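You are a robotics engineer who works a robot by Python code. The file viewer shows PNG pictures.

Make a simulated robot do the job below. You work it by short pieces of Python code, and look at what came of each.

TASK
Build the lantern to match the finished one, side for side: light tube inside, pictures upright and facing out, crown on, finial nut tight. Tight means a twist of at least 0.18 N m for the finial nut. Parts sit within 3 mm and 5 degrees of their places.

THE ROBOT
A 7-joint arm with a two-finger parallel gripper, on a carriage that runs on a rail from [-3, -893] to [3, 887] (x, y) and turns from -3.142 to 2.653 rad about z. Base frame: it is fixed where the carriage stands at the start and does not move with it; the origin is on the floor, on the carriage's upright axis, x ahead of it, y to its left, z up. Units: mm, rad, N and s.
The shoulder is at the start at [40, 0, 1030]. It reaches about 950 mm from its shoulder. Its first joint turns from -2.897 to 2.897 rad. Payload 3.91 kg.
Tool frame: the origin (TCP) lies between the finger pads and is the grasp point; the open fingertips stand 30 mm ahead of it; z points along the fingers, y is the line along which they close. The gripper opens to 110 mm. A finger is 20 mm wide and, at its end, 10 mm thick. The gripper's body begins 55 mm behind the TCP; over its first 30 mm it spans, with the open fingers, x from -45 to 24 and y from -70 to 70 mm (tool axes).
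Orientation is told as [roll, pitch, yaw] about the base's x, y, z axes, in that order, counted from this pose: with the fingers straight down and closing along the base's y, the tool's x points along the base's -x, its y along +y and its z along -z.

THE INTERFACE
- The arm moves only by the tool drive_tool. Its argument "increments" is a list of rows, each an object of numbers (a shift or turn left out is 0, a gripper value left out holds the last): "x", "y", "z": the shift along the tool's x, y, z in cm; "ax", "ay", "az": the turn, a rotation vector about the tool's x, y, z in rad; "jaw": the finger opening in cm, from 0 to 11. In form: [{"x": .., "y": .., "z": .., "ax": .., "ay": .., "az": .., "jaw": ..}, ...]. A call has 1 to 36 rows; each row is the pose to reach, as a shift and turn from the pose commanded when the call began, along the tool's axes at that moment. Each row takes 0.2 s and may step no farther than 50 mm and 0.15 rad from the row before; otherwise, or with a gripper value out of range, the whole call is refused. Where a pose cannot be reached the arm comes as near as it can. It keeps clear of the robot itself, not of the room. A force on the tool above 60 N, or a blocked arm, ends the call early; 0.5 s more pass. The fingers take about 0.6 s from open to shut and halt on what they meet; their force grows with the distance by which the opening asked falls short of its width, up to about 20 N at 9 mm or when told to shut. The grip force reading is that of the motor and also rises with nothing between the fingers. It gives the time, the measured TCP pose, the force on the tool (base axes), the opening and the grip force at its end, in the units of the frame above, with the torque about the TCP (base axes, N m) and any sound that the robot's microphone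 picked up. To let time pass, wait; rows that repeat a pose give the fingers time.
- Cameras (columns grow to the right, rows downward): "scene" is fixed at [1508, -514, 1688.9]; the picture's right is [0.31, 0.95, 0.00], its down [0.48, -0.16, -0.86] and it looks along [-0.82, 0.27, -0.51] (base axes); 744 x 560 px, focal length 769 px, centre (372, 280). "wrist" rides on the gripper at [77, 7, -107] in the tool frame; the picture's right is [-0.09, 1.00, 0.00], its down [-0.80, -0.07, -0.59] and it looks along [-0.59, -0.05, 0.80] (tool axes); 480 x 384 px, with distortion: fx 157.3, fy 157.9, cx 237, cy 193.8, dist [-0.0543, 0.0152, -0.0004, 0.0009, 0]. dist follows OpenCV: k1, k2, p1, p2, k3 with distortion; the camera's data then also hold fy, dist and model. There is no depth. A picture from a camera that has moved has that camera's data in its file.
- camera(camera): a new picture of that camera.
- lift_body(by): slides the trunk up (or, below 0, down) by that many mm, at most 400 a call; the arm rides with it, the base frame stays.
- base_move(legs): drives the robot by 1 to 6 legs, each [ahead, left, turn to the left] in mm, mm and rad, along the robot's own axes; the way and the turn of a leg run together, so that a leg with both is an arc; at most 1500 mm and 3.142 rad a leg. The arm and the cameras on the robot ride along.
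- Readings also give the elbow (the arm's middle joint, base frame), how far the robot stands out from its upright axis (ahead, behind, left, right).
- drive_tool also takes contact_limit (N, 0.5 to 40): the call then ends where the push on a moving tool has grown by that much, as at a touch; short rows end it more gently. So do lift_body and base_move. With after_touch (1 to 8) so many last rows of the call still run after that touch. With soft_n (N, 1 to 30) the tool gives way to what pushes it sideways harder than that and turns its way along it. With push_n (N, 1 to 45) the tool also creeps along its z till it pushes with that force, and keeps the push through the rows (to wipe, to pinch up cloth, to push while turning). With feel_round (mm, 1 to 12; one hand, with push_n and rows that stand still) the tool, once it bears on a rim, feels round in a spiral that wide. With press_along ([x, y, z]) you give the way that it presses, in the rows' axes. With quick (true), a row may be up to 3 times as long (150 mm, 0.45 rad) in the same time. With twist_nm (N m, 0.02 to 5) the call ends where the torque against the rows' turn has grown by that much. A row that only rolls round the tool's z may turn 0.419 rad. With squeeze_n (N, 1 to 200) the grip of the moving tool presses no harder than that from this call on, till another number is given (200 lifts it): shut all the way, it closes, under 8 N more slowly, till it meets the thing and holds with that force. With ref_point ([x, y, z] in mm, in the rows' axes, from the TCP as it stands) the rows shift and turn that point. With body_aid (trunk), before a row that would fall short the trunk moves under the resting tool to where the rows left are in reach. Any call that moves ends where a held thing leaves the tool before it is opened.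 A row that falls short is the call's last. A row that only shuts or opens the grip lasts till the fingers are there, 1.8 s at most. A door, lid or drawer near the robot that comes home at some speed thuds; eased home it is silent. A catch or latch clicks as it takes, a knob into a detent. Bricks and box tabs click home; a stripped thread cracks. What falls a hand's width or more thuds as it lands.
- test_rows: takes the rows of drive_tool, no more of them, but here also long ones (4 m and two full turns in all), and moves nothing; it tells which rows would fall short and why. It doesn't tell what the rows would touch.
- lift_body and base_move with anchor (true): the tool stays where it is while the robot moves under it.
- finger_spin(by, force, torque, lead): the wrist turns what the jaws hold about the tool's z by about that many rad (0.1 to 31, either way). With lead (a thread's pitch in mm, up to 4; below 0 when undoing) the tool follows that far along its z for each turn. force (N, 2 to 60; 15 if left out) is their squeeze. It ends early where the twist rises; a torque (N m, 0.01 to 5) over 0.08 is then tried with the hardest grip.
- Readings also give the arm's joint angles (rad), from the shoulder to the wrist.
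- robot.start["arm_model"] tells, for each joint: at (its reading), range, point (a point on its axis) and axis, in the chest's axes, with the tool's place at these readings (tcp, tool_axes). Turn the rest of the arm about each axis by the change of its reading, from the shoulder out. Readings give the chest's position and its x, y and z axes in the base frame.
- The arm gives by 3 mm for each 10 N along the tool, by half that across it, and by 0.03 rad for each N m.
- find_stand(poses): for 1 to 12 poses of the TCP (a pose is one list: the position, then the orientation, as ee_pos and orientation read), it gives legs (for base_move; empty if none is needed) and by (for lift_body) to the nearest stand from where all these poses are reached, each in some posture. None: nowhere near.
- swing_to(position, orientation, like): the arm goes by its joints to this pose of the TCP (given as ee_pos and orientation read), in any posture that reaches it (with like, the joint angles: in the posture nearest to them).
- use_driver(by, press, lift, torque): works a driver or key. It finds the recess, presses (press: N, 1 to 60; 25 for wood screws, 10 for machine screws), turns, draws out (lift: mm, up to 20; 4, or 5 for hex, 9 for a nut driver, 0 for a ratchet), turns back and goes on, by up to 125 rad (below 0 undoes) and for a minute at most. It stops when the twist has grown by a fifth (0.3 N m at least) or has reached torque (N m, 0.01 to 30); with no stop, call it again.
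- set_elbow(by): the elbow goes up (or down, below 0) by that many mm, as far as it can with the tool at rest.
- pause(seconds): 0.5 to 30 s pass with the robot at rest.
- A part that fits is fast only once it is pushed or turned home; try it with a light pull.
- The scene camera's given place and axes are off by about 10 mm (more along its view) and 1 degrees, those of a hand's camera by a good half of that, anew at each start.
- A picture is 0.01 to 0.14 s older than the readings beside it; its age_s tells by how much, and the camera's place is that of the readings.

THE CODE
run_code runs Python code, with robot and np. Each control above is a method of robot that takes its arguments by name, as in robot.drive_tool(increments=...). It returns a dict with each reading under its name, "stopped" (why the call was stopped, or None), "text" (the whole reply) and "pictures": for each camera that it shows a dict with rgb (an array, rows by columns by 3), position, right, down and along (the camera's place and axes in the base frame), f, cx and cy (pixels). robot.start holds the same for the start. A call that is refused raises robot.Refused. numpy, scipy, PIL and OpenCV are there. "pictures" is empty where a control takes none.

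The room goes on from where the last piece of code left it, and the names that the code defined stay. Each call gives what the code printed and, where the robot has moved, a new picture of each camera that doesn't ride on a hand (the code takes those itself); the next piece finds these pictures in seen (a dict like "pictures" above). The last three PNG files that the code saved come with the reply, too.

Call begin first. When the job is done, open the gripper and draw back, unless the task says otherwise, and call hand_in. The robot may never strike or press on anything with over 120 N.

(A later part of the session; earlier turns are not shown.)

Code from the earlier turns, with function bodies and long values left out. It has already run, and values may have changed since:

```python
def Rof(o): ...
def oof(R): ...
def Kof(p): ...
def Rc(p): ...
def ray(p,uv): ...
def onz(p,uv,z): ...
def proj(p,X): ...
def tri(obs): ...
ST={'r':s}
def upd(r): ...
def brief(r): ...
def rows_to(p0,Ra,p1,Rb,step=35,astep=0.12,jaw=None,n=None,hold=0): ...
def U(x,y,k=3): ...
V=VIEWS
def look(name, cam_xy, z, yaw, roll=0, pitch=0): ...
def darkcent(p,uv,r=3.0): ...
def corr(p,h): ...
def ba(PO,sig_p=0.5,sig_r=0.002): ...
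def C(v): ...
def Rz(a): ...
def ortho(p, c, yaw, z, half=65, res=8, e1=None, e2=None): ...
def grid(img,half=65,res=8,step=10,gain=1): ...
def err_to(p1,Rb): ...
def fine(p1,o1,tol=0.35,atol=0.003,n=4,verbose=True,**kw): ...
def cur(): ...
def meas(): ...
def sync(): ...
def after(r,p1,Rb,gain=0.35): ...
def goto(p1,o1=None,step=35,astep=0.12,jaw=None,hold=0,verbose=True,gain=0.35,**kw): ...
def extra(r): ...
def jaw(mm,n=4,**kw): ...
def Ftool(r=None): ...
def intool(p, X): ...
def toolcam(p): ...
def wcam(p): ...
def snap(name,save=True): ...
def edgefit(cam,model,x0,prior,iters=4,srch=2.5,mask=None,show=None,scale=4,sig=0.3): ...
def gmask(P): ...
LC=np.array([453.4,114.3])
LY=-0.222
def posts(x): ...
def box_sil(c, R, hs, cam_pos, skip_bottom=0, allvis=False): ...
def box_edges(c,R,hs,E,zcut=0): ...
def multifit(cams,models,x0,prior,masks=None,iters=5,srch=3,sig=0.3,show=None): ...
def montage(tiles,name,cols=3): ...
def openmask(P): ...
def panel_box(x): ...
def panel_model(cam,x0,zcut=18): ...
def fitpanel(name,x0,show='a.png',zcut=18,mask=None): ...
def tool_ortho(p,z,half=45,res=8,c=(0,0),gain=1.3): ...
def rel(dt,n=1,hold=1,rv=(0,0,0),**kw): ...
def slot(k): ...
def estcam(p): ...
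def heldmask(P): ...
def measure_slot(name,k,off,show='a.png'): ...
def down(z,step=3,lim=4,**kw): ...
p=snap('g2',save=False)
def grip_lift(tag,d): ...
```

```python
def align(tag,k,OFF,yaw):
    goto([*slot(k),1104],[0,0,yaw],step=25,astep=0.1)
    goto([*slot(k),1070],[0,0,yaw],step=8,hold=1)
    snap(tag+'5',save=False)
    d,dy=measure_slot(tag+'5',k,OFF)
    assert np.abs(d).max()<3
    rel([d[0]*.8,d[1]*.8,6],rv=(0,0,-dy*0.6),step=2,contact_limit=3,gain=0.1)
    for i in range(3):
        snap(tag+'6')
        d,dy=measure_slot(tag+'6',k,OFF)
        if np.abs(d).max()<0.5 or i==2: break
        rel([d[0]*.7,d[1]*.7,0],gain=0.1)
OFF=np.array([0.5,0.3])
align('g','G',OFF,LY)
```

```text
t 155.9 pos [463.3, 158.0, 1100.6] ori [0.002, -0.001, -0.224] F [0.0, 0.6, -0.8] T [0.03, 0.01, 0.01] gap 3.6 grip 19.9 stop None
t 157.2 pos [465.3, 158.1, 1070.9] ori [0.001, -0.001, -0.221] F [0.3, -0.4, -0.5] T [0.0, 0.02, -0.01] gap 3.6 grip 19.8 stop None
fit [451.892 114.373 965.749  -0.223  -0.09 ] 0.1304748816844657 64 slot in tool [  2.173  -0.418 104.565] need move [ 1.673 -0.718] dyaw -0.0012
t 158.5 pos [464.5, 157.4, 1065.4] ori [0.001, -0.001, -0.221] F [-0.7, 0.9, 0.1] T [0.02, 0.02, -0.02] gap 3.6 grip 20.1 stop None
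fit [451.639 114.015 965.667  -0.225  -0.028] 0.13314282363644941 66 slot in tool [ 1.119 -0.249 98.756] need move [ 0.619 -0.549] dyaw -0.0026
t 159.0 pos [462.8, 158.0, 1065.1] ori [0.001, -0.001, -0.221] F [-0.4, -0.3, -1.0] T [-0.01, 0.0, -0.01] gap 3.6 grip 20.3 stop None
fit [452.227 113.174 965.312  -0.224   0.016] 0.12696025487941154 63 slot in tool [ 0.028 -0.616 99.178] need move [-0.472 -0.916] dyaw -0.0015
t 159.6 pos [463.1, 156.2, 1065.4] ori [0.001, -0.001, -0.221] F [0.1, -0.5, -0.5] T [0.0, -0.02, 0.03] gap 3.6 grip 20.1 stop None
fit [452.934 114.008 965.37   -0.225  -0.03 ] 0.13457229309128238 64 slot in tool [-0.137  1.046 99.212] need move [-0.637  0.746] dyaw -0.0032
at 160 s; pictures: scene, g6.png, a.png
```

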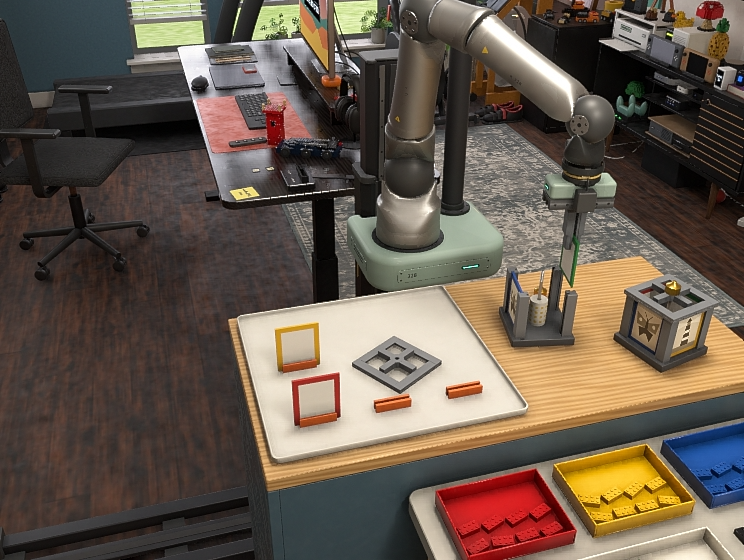

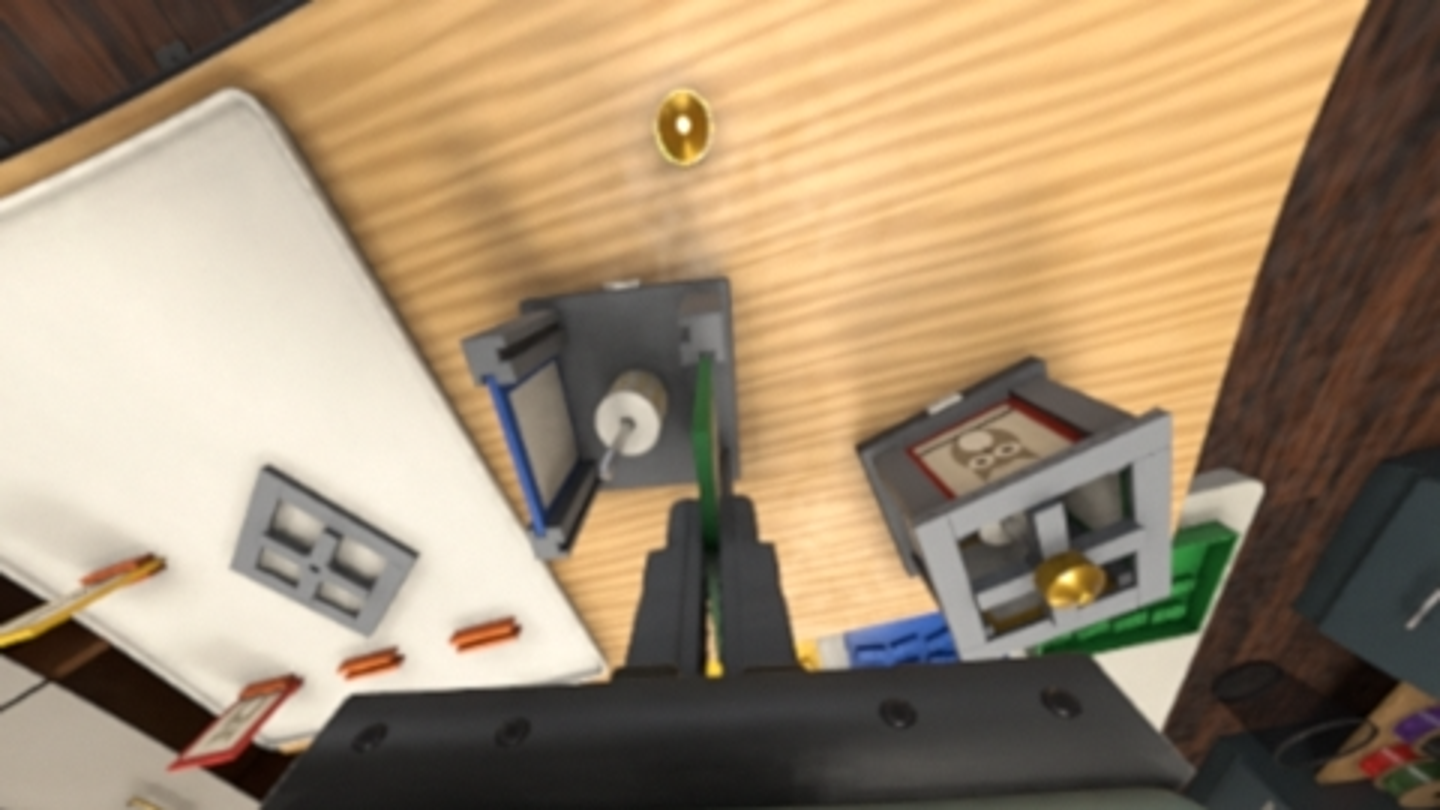

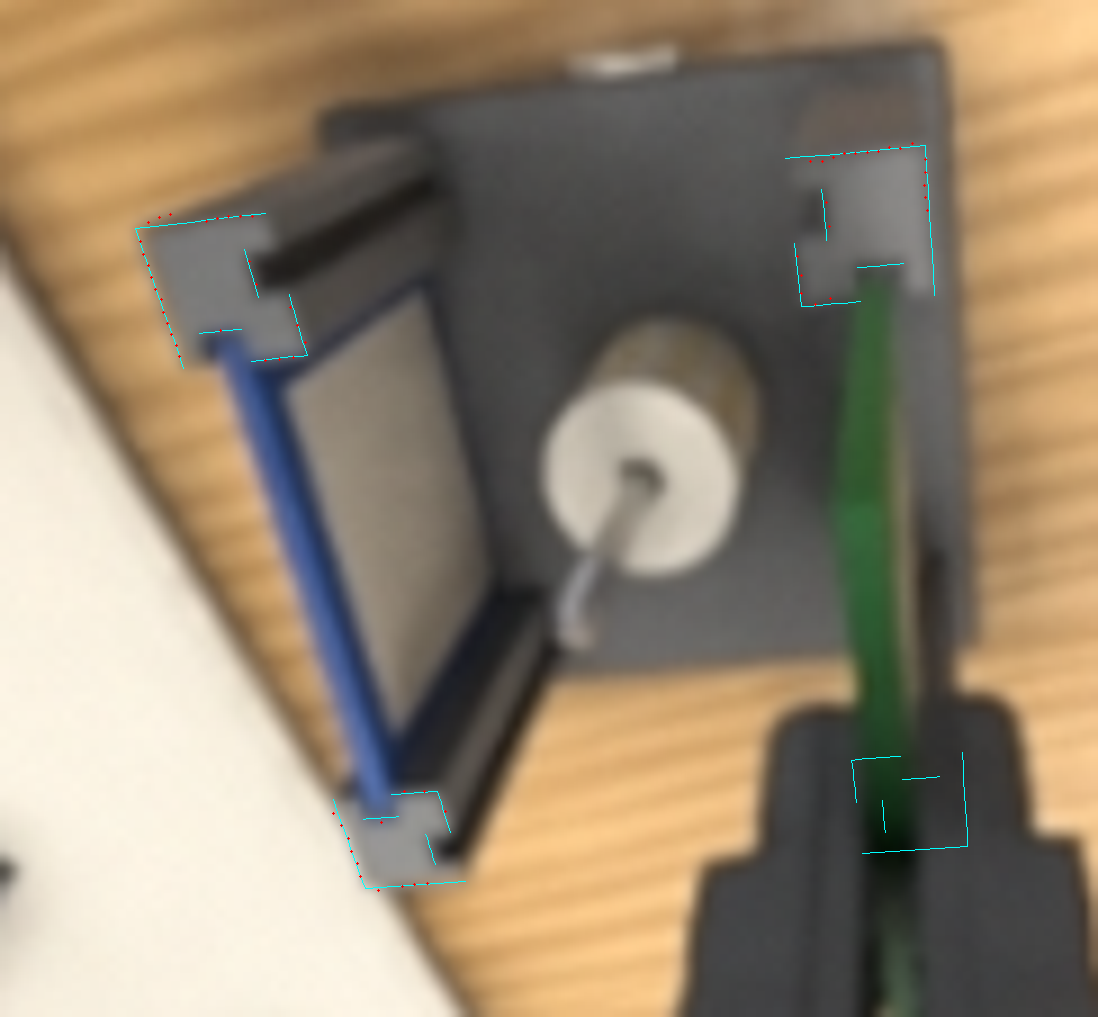

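```python
rel([-0.4,0.4,2.5],step=1,contact_limit=2.5,gain=0.1)
snap('g6',save=False);d,dy=measure_slot('g6','G',OFF,show=None)
r=rel([0,0,13],step=1,contact_limit=2.5,gain=0.1);print(Ftool())
snap('g7')
```

```text
t 160.7 pos [463.3, 158.0, 1062.7] ori [0.001, -0.003, -0.221] F [-0.7, 0.4, -0.1] T [-0.03, -0.02, -0.01] gap 3.6 grip 20.0 stop None
fit [452.839 113.665 965.295  -0.224  -0.062] 0.12417882436190752 66 slot in tool [ 0.359  0.196 96.848] need move [-0.141 -0.104] dyaw -0.0022
t 163.9 pos [462.6, 157.5, 1050.0] ori [0.001, -0.001, -0.221] F [0.6, 1.1, -1.0] T [0.0, 0.01, 0.04] gap 3.6 grip 20.4 stop None
(array([-0.343,  1.204,  1.002]), array([ 0.002,  0.01 , -0.04 ]))
at 164 s; pictures: scene, g7.png
```

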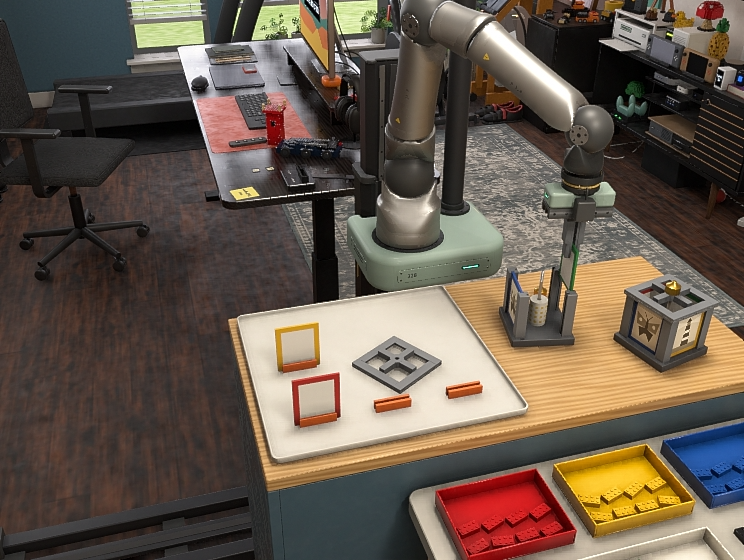

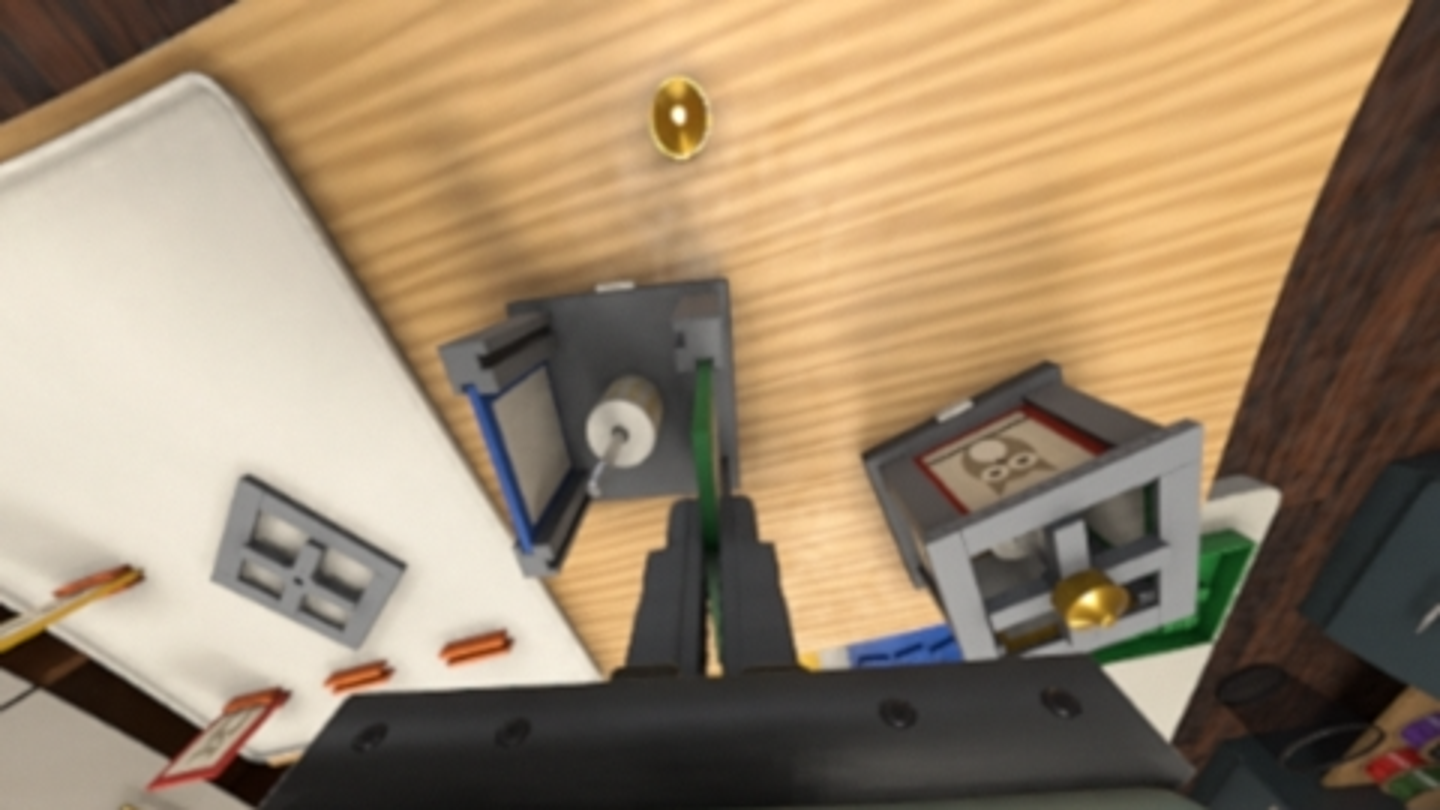

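```python
def seat(tag):
    r=down(1010,3,5,hold=2); print(Ftool())
    if not r['stopped']: r=down(976,3,5,hold=2); print(Ftool())
    if not r['stopped']: r=down(964,1,3); print(Ftool())
    snap(tag+'8')
    z=ST['r']['ee_pos'][2]
    assert z<972.5,z
    jaw(18,3)
    r=rel([0,0,-45],step=6,contact_limit=5); assert not r['stopped']
    r=rel([0,0,-60],step=20)
    snap(tag+'9',save=False)
    print(edgefit(wcam(V[tag+'9']),posts,[*LC,966.5,LY,0],[3,3,3,0.03,0.5],mask=heldmask))
seat('g')
goto([594.6,-339.6,1075],[0,0,np.pi/2],jaw=24)
goto([594.6,-339.6,995],[0,0,np.pi/2],step=15,hold=1)
p=snap('r1')
montage([tool_ortho(p,cur()[0][2]-951),tool_ortho(p,cur()[0][2]-863)],'b.png')
```

```text
t 167.3 pos [464.6, 158.1, 1010.2] ori [0.001, -0.001, -0.221] F [-0.8, -0.3, 0.3] T [0.01, 0.02, 0.0] gap 3.6 grip 19.8 stop None
(array([ 0.714, -0.468, -0.301]), array([-0.005,  0.022,  0.   ]))
t 170.6 pos [464.2, 156.8, 976.3] ori [0.0, 0.005, -0.22] F [-0.4, -0.1, 0.3] T [0.0, 0.03, -0.05] gap 3.6 grip 19.8 stop stopped in row 14: the force on the tool changed by as much as was asked; the commanded pose now lies on the row's line, as far along as the tool got
(array([ 0.37 , -0.185, -0.298]), array([0.006, 0.029, 0.05 ]))
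Traceback (most recent call last):
  File "code37", line 14, in <module>
    seat('g')
    ~~~~^^^^^
  File "code37", line 8, in seat
    assert z<972.5,z
           ^^^^^^^
AssertionError: 976.3
at 171 s; pictures: scene, g8.png
```

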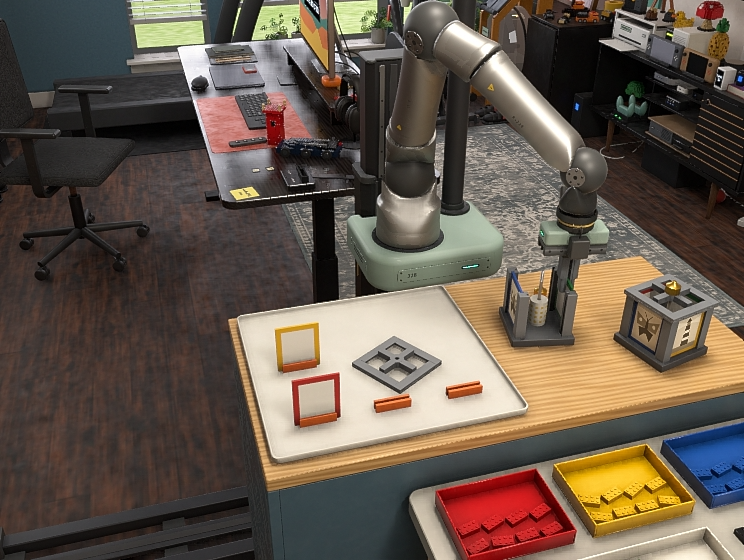

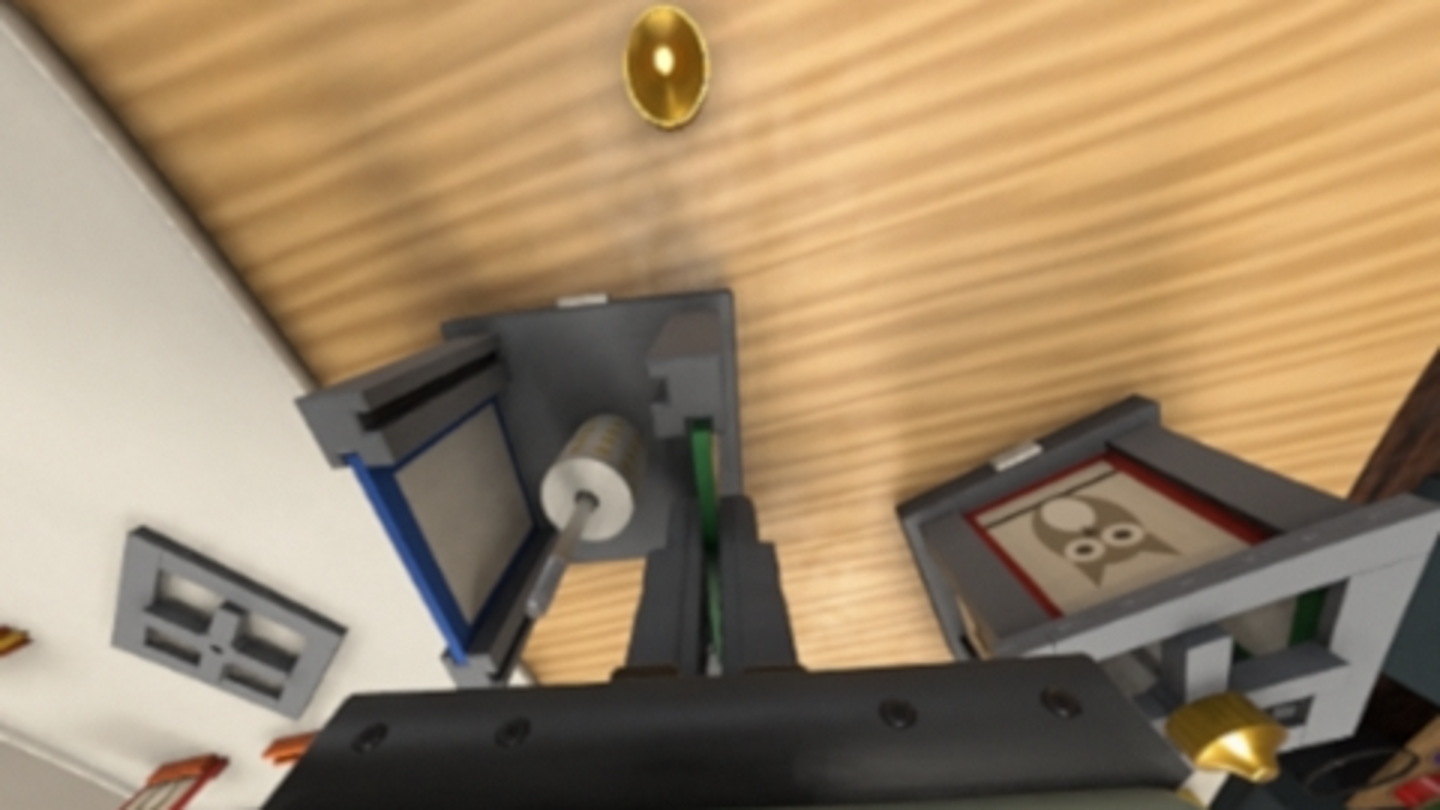

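```python
r=down(965,1,4); print(Ftool())
snap('g8')
```

```text
t 173.0 pos [463.8, 157.1, 971.7] ori [0.0, 0.005, -0.22] F [0.4, -0.3, 0.4] T [0.0, 0.0, -0.04] gap 3.6 grip 20.3 stop stopped in row 9: the force on the tool changed by as much as was asked; the commanded pose now lies on the row's line, as far along as the tool got
(array([-0.454, -0.205, -0.402]), array([-0.  ,  0.  ,  0.04]))
at 173 s; pictures: scene, g8.png
```

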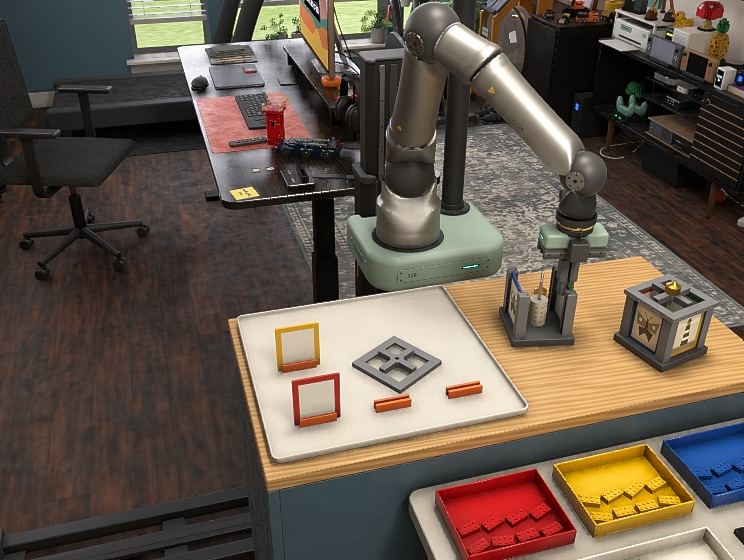

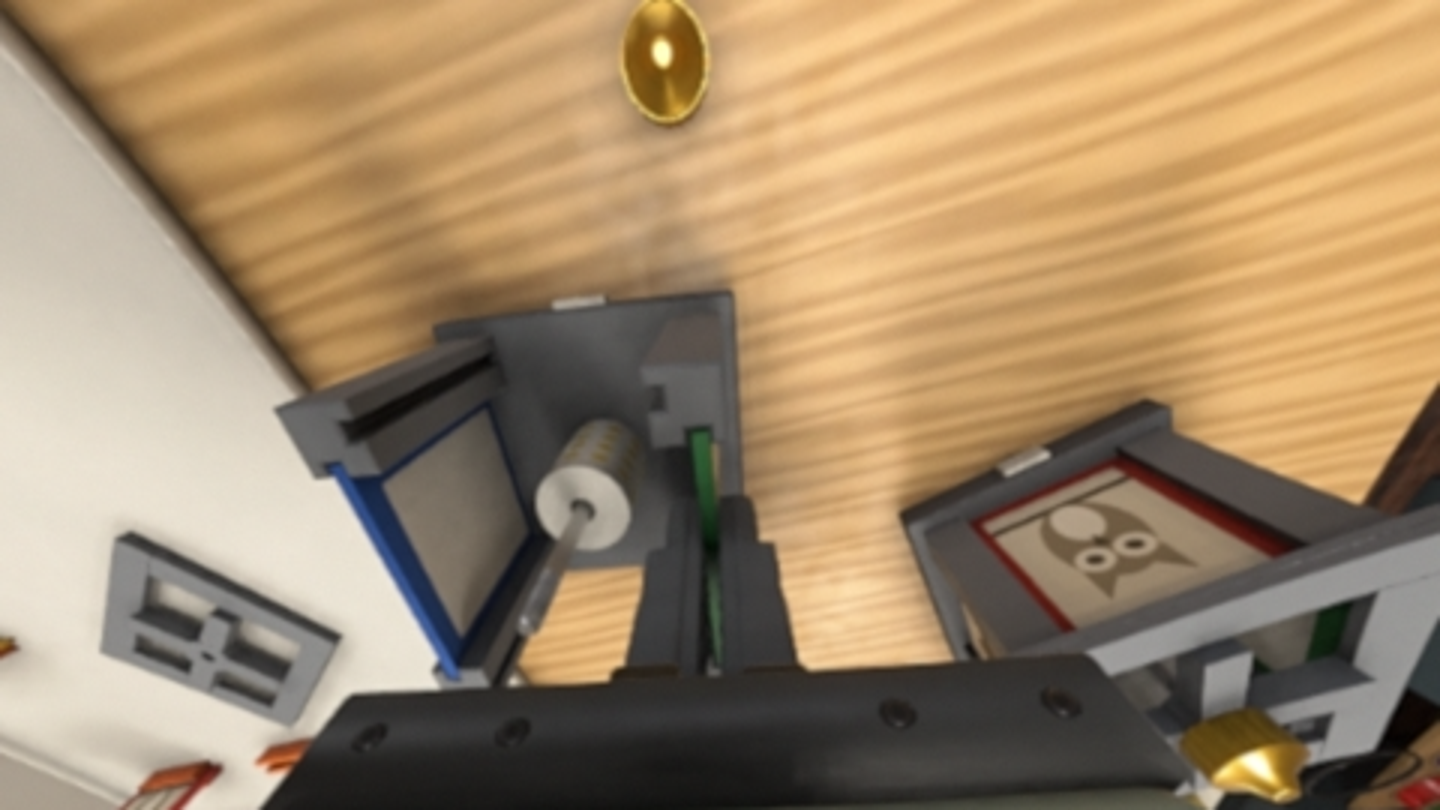

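```python
def release(tag):
    jaw(18,3)
    r=rel([0,0,-45],step=6,contact_limit=5); assert not r['stopped']
    r=rel([0,0,-60],step=20)
    snap(tag+'9')
    print(edgefit(wcam(V[tag+'9']),posts,[*LC,966.5,LY,0],[3,3,3,0.03,0.5],mask=heldmask))
release('g')
goto([594.6,-339.6,1075],[0,0,np.pi/2],jaw=24)
goto([594.6,-339.6,995],[0,0,np.pi/2],step=15,hold=1)
p=snap('r1')
montage([tool_ortho(p,cur()[0][2]-951),tool_ortho(p,cur()[0][2]-863)],'b.png')
```

```text
t 173.9 pos [463.8, 157.1, 971.7] ori [0.0, 0.005, -0.22] F [-0.3, 0.5, 0.6] T [-0.01, 0.0, 0.01] gap 18.2 grip 0.0 stop None
t 176.3 pos [466.0, 158.8, 1016.8] ori [0.0, 0.005, -0.22] F [0.8, 0.3, -0.1] T [-0.03, 0.03, 0.02] gap 18.2 grip 0.1 stop None
t 177.5 pos [463.4, 156.9, 1077.1] ori [0.0, 0.005, -0.22] F [-0.4, -0.2, 0.3] T [0.02, 0.0, 0.0] gap 18.2 grip 0.1 stop None
(array([453.52 , 113.296, 966.454,  -0.227,  -0.006]), 0.11881042029048469, 58)
t 180.9 pos [591.6, -337.5, 1073.9] ori [-0.003, 0.001, 1.574] F [0.0, -0.5, -0.4] T [-0.03, 0.02, -0.03] gap 24.4 grip 0.0 stop None
t 182.4 pos [596.5, -341.8, 993.3] ori [-0.004, 0.004, 1.569] F [0.9, -1.0, 0.1] T [-0.01, 0.02, -0.01] gap 24.4 grip 0.0 stop None
at 182 s; pictures: scene, g9.png, r1.png, b.png
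```

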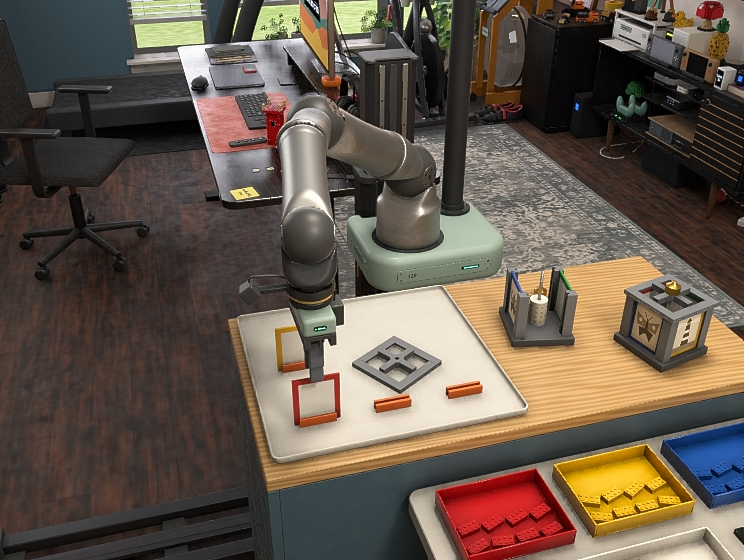

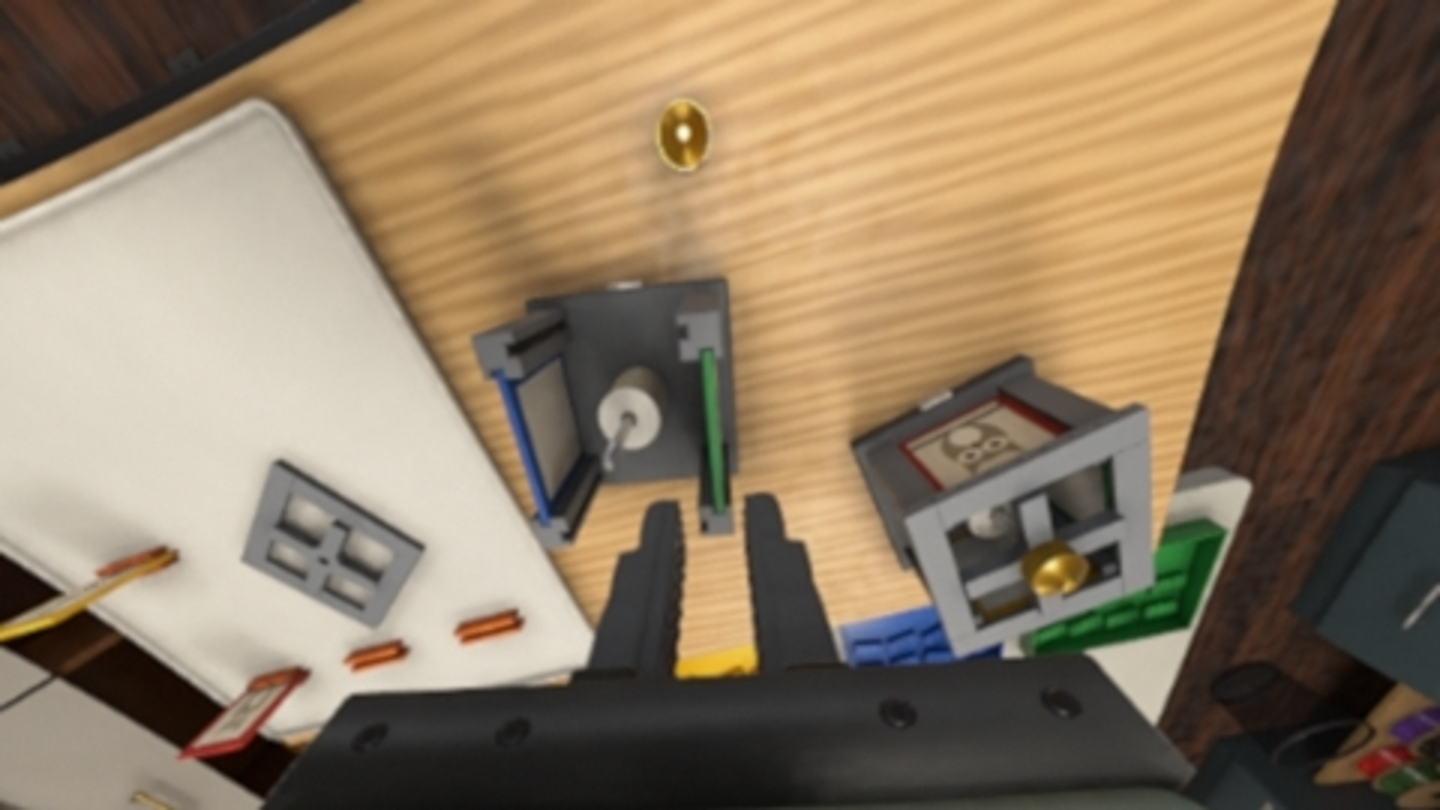

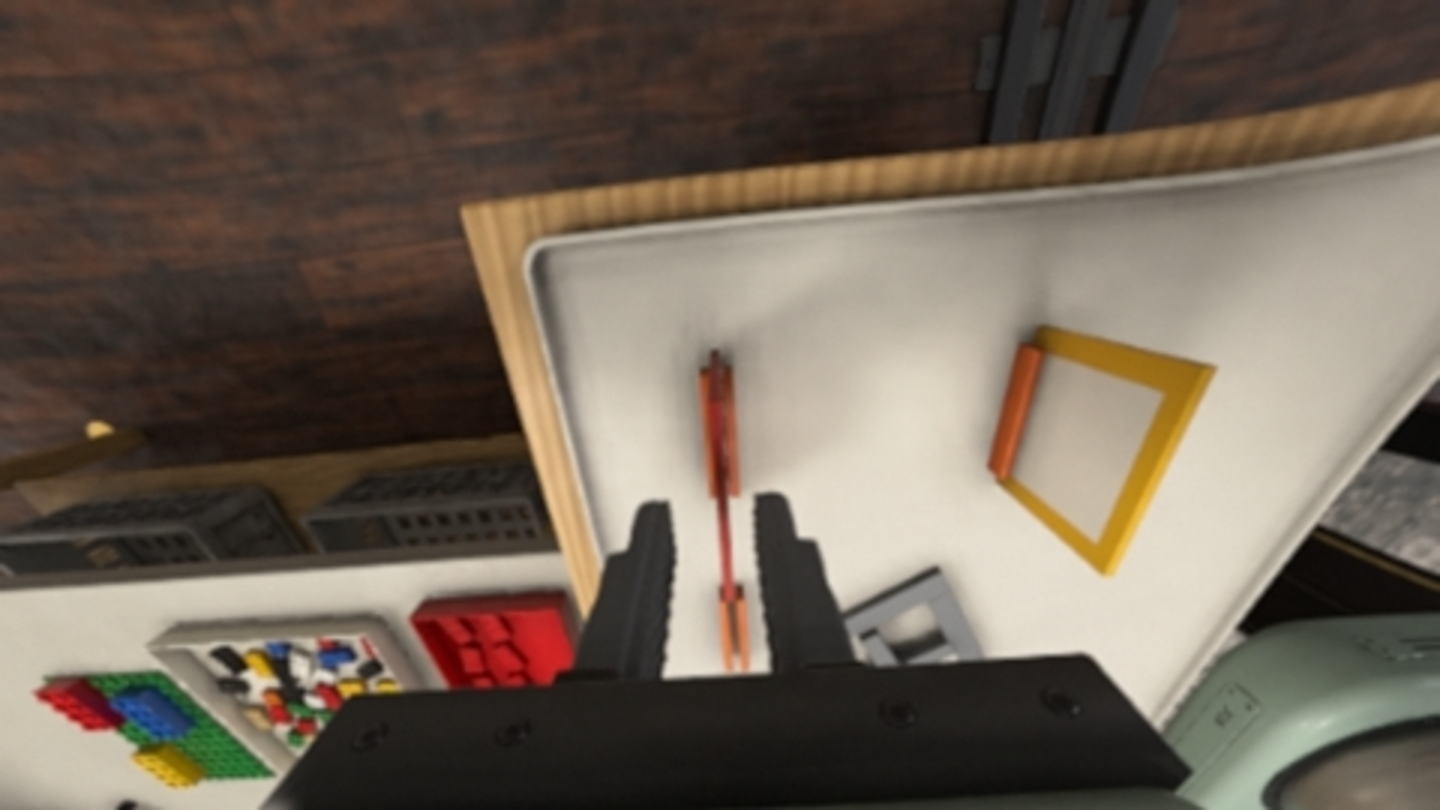

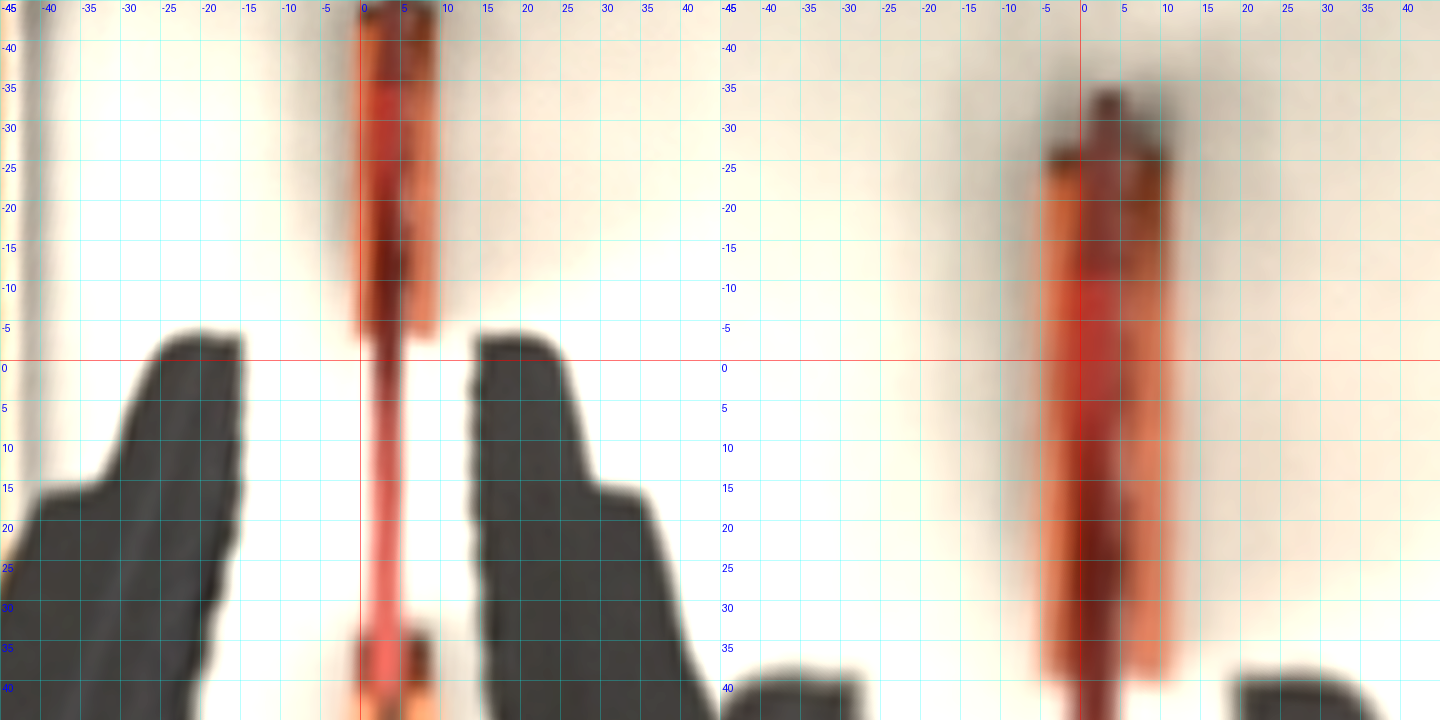

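```python
rel([-2.5,2.7,3],gain=0.1)
r=down(957,5,3,hold=1)
p=snap('r2',save=False)
montage([tool_ortho(p,cur()[0][2]-951),tool_ortho(p,cur()[0][2]-863)],'b.png')
```

```text
t 183.3 pos [593.9, -337.6, 990.9] ori [-0.004, 0.002, 1.569] F [-0.5, -0.4, 0.3] T [0.02, -0.01, 0.01] gap 24.4 grip 0.1 stop None
t 185.2 pos [594.3, -337.1, 957.1] ori [-0.004, 0.002, 1.569] F [0.3, 0.3, -0.7] T [-0.05, 0.01, -0.03] gap 24.4 grip 0.0 stop None
at 185 s; pictures: scene, b.png
```

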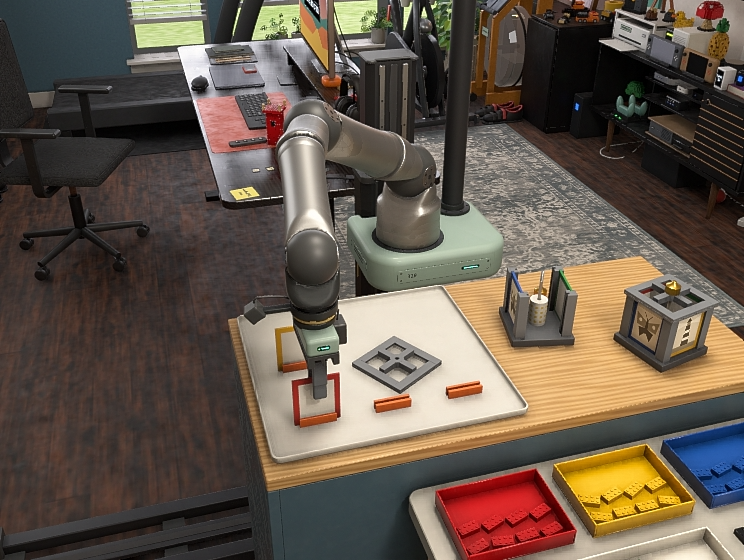

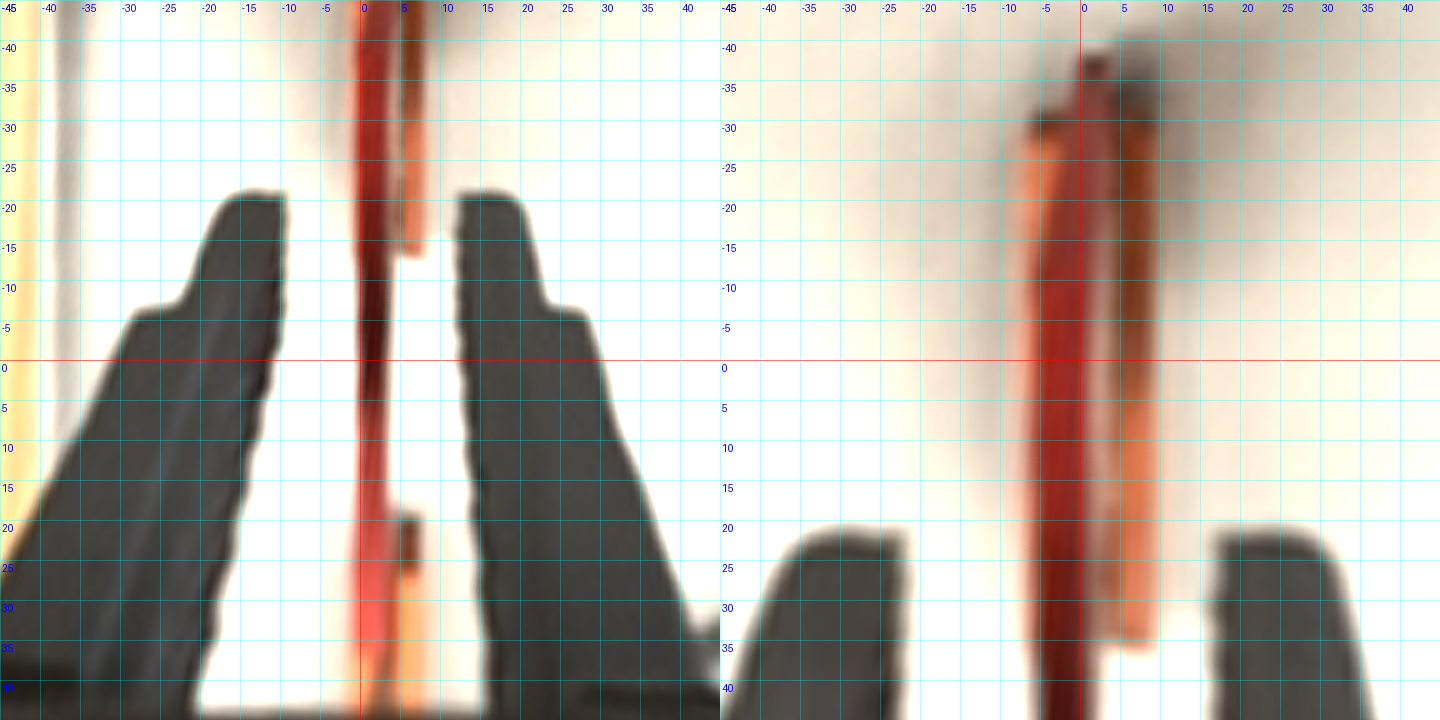

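```python
zg=grip_lift('r',[1.0,0.9])
```

```text
t 185.8 pos [594.8, -339.4, 957.2] ori [-0.004, 0.002, 1.569] F [-0.3, 0.3, 0.3] T [0.0, 0.02, 0.0] gap 11.8 grip 0.1 stop None
t 186.9 pos [594.6, -339.5, 957.3] ori [-0.004, 0.002, 1.569] F [-0.1, 0.7, 0.0] T [0.01, 0.01, -0.01] gap 3.4 grip 20.0 stop None
957.0288298503297
t 189.2 pos [592.8, -337.6, 983.3] ori [-0.004, 0.002, 1.569] F [0.5, -0.2, -0.5] T [-0.02, 0.02, -0.01] gap 3.4 grip 20.2 stop None
t 191.1 pos [593.9, -338.9, 1102.7] ori [-0.004, 0.002, 1.569] F [0.0, -0.5, 0.6] T [-0.02, -0.01, 0.0] gap 3.4 grip 20.4 stop None
at 191 s; pictures: scene, r4.png, b.png
```

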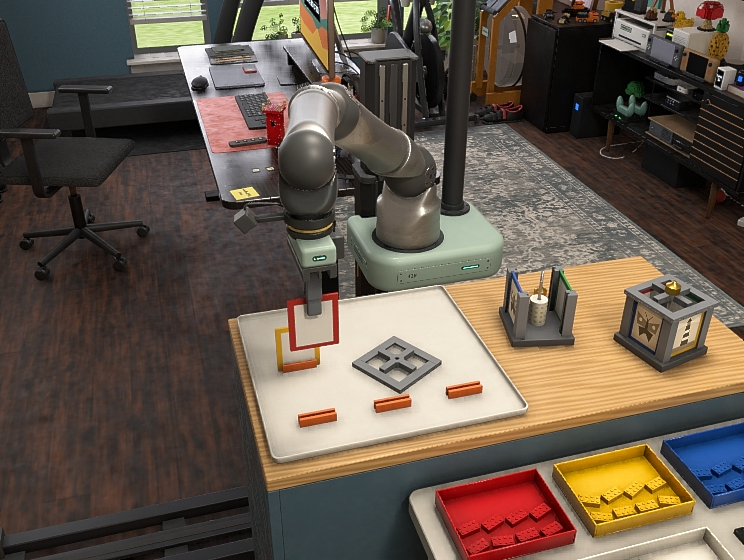

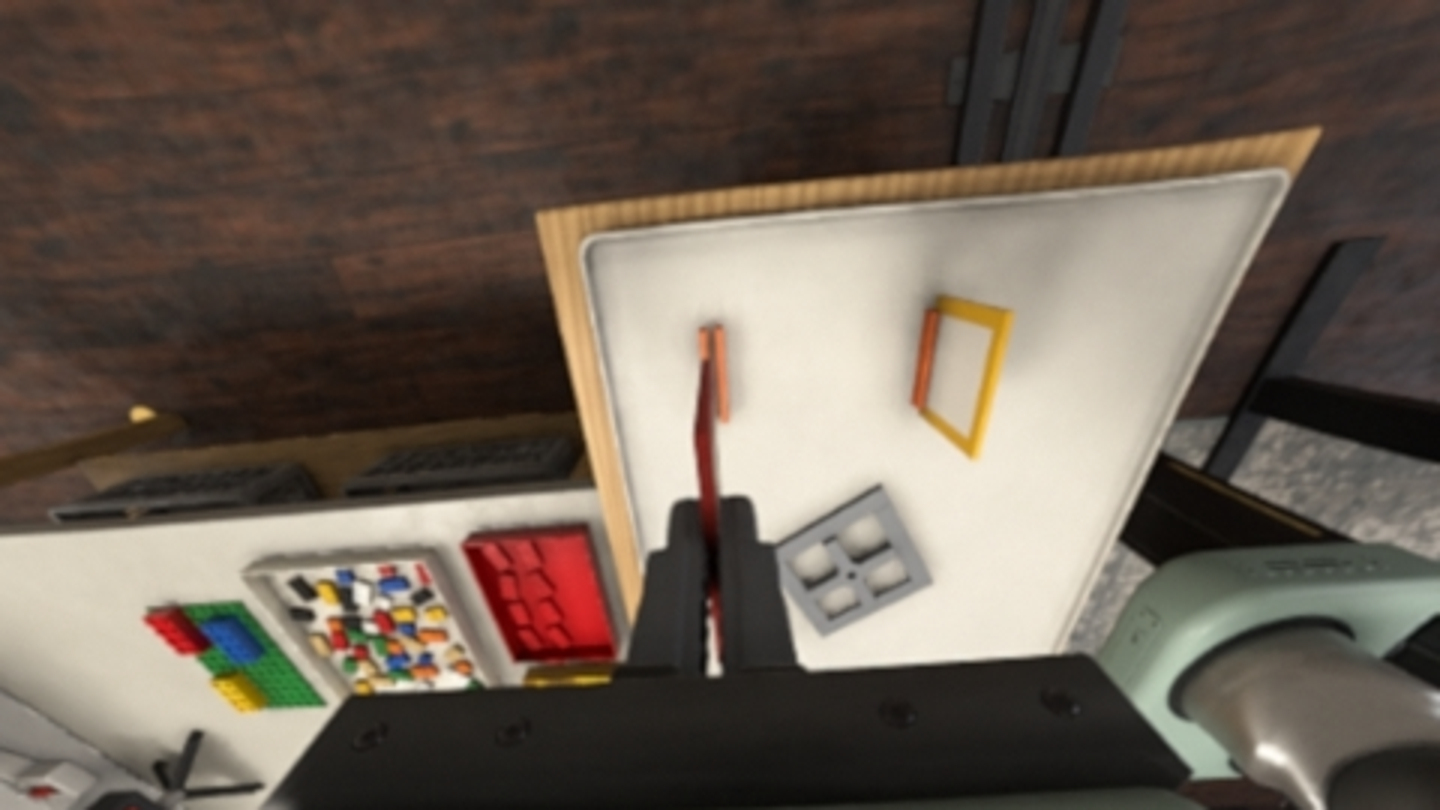

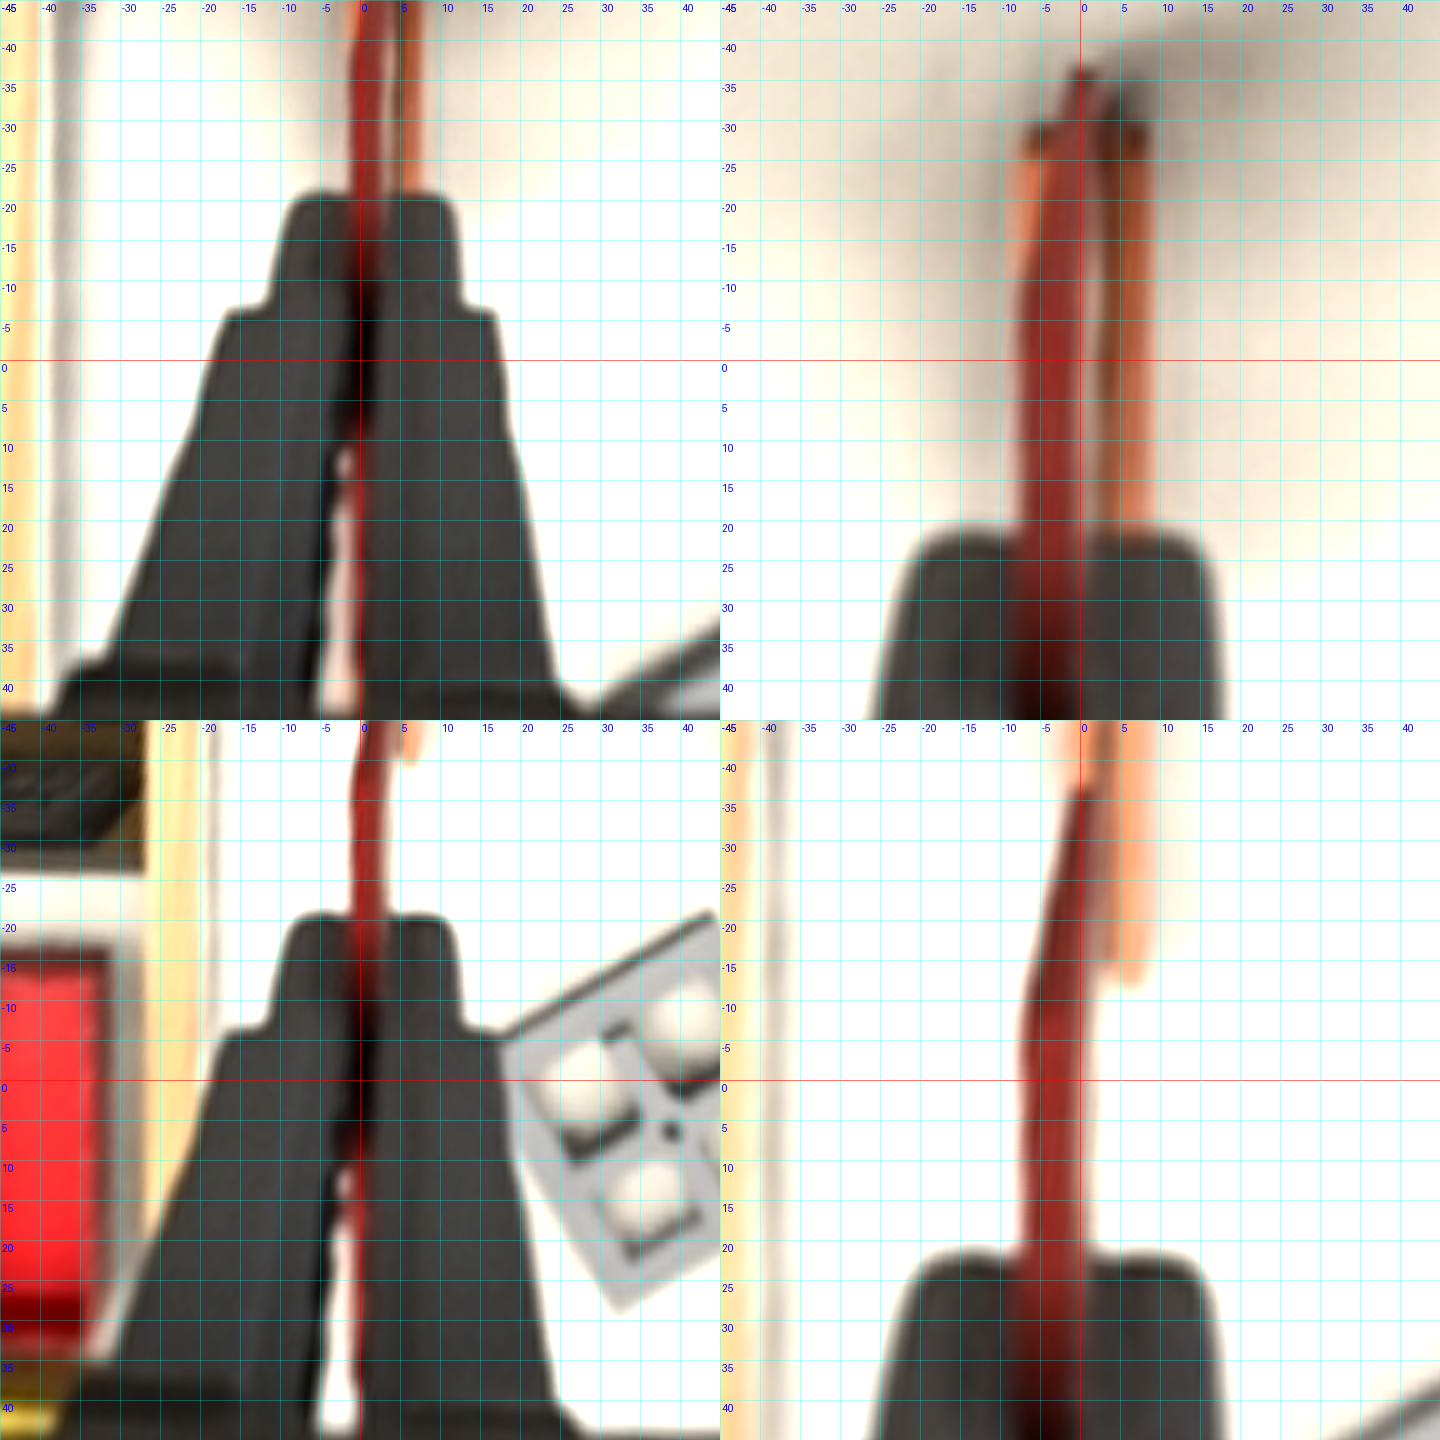

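```python
OFF=np.array([0.2,0.4])
align('r','R',OFF,LY+np.pi/2)
```

```text
t 195.7 pos [409.1, 124.2, 1104.0] ori [0.0, -0.003, 1.352] F [-0.3, 0.4, -0.4] T [0.0, 0.04, 0.01] gap 3.4 grip 20.2 stop None
t 196.9 pos [410.4, 124.1, 1071.1] ori [0.001, -0.003, 1.354] F [0.8, 0.6, -1.0] T [0.0, 0.02, -0.02] gap 3.4 grip 19.7 stop None
fit [451.804 114.661 965.745  -0.227  -0.053] 0.12665952102845346 64 slot in tool [ -0.071   1.913 104.641] need move [-0.271  1.513] dyaw -0.0065
t 198.1 pos [410.1, 124.2, 1066.1] ori [-0.001, 0.0, 1.342] F [1.0, 0.8, -0.6] T [0.02, 0.0, 0.02] gap 3.4 grip 20.2 stop None
fit [452.561 114.46  963.873  -0.218  -0.142] 0.14549460332240868 67 slot in tool [  0.523   0.08  100.684] need move [ 0.323 -0.32 ] dyaw 0.0061
at 198 s; pictures: scene, r6.png, a.png
```

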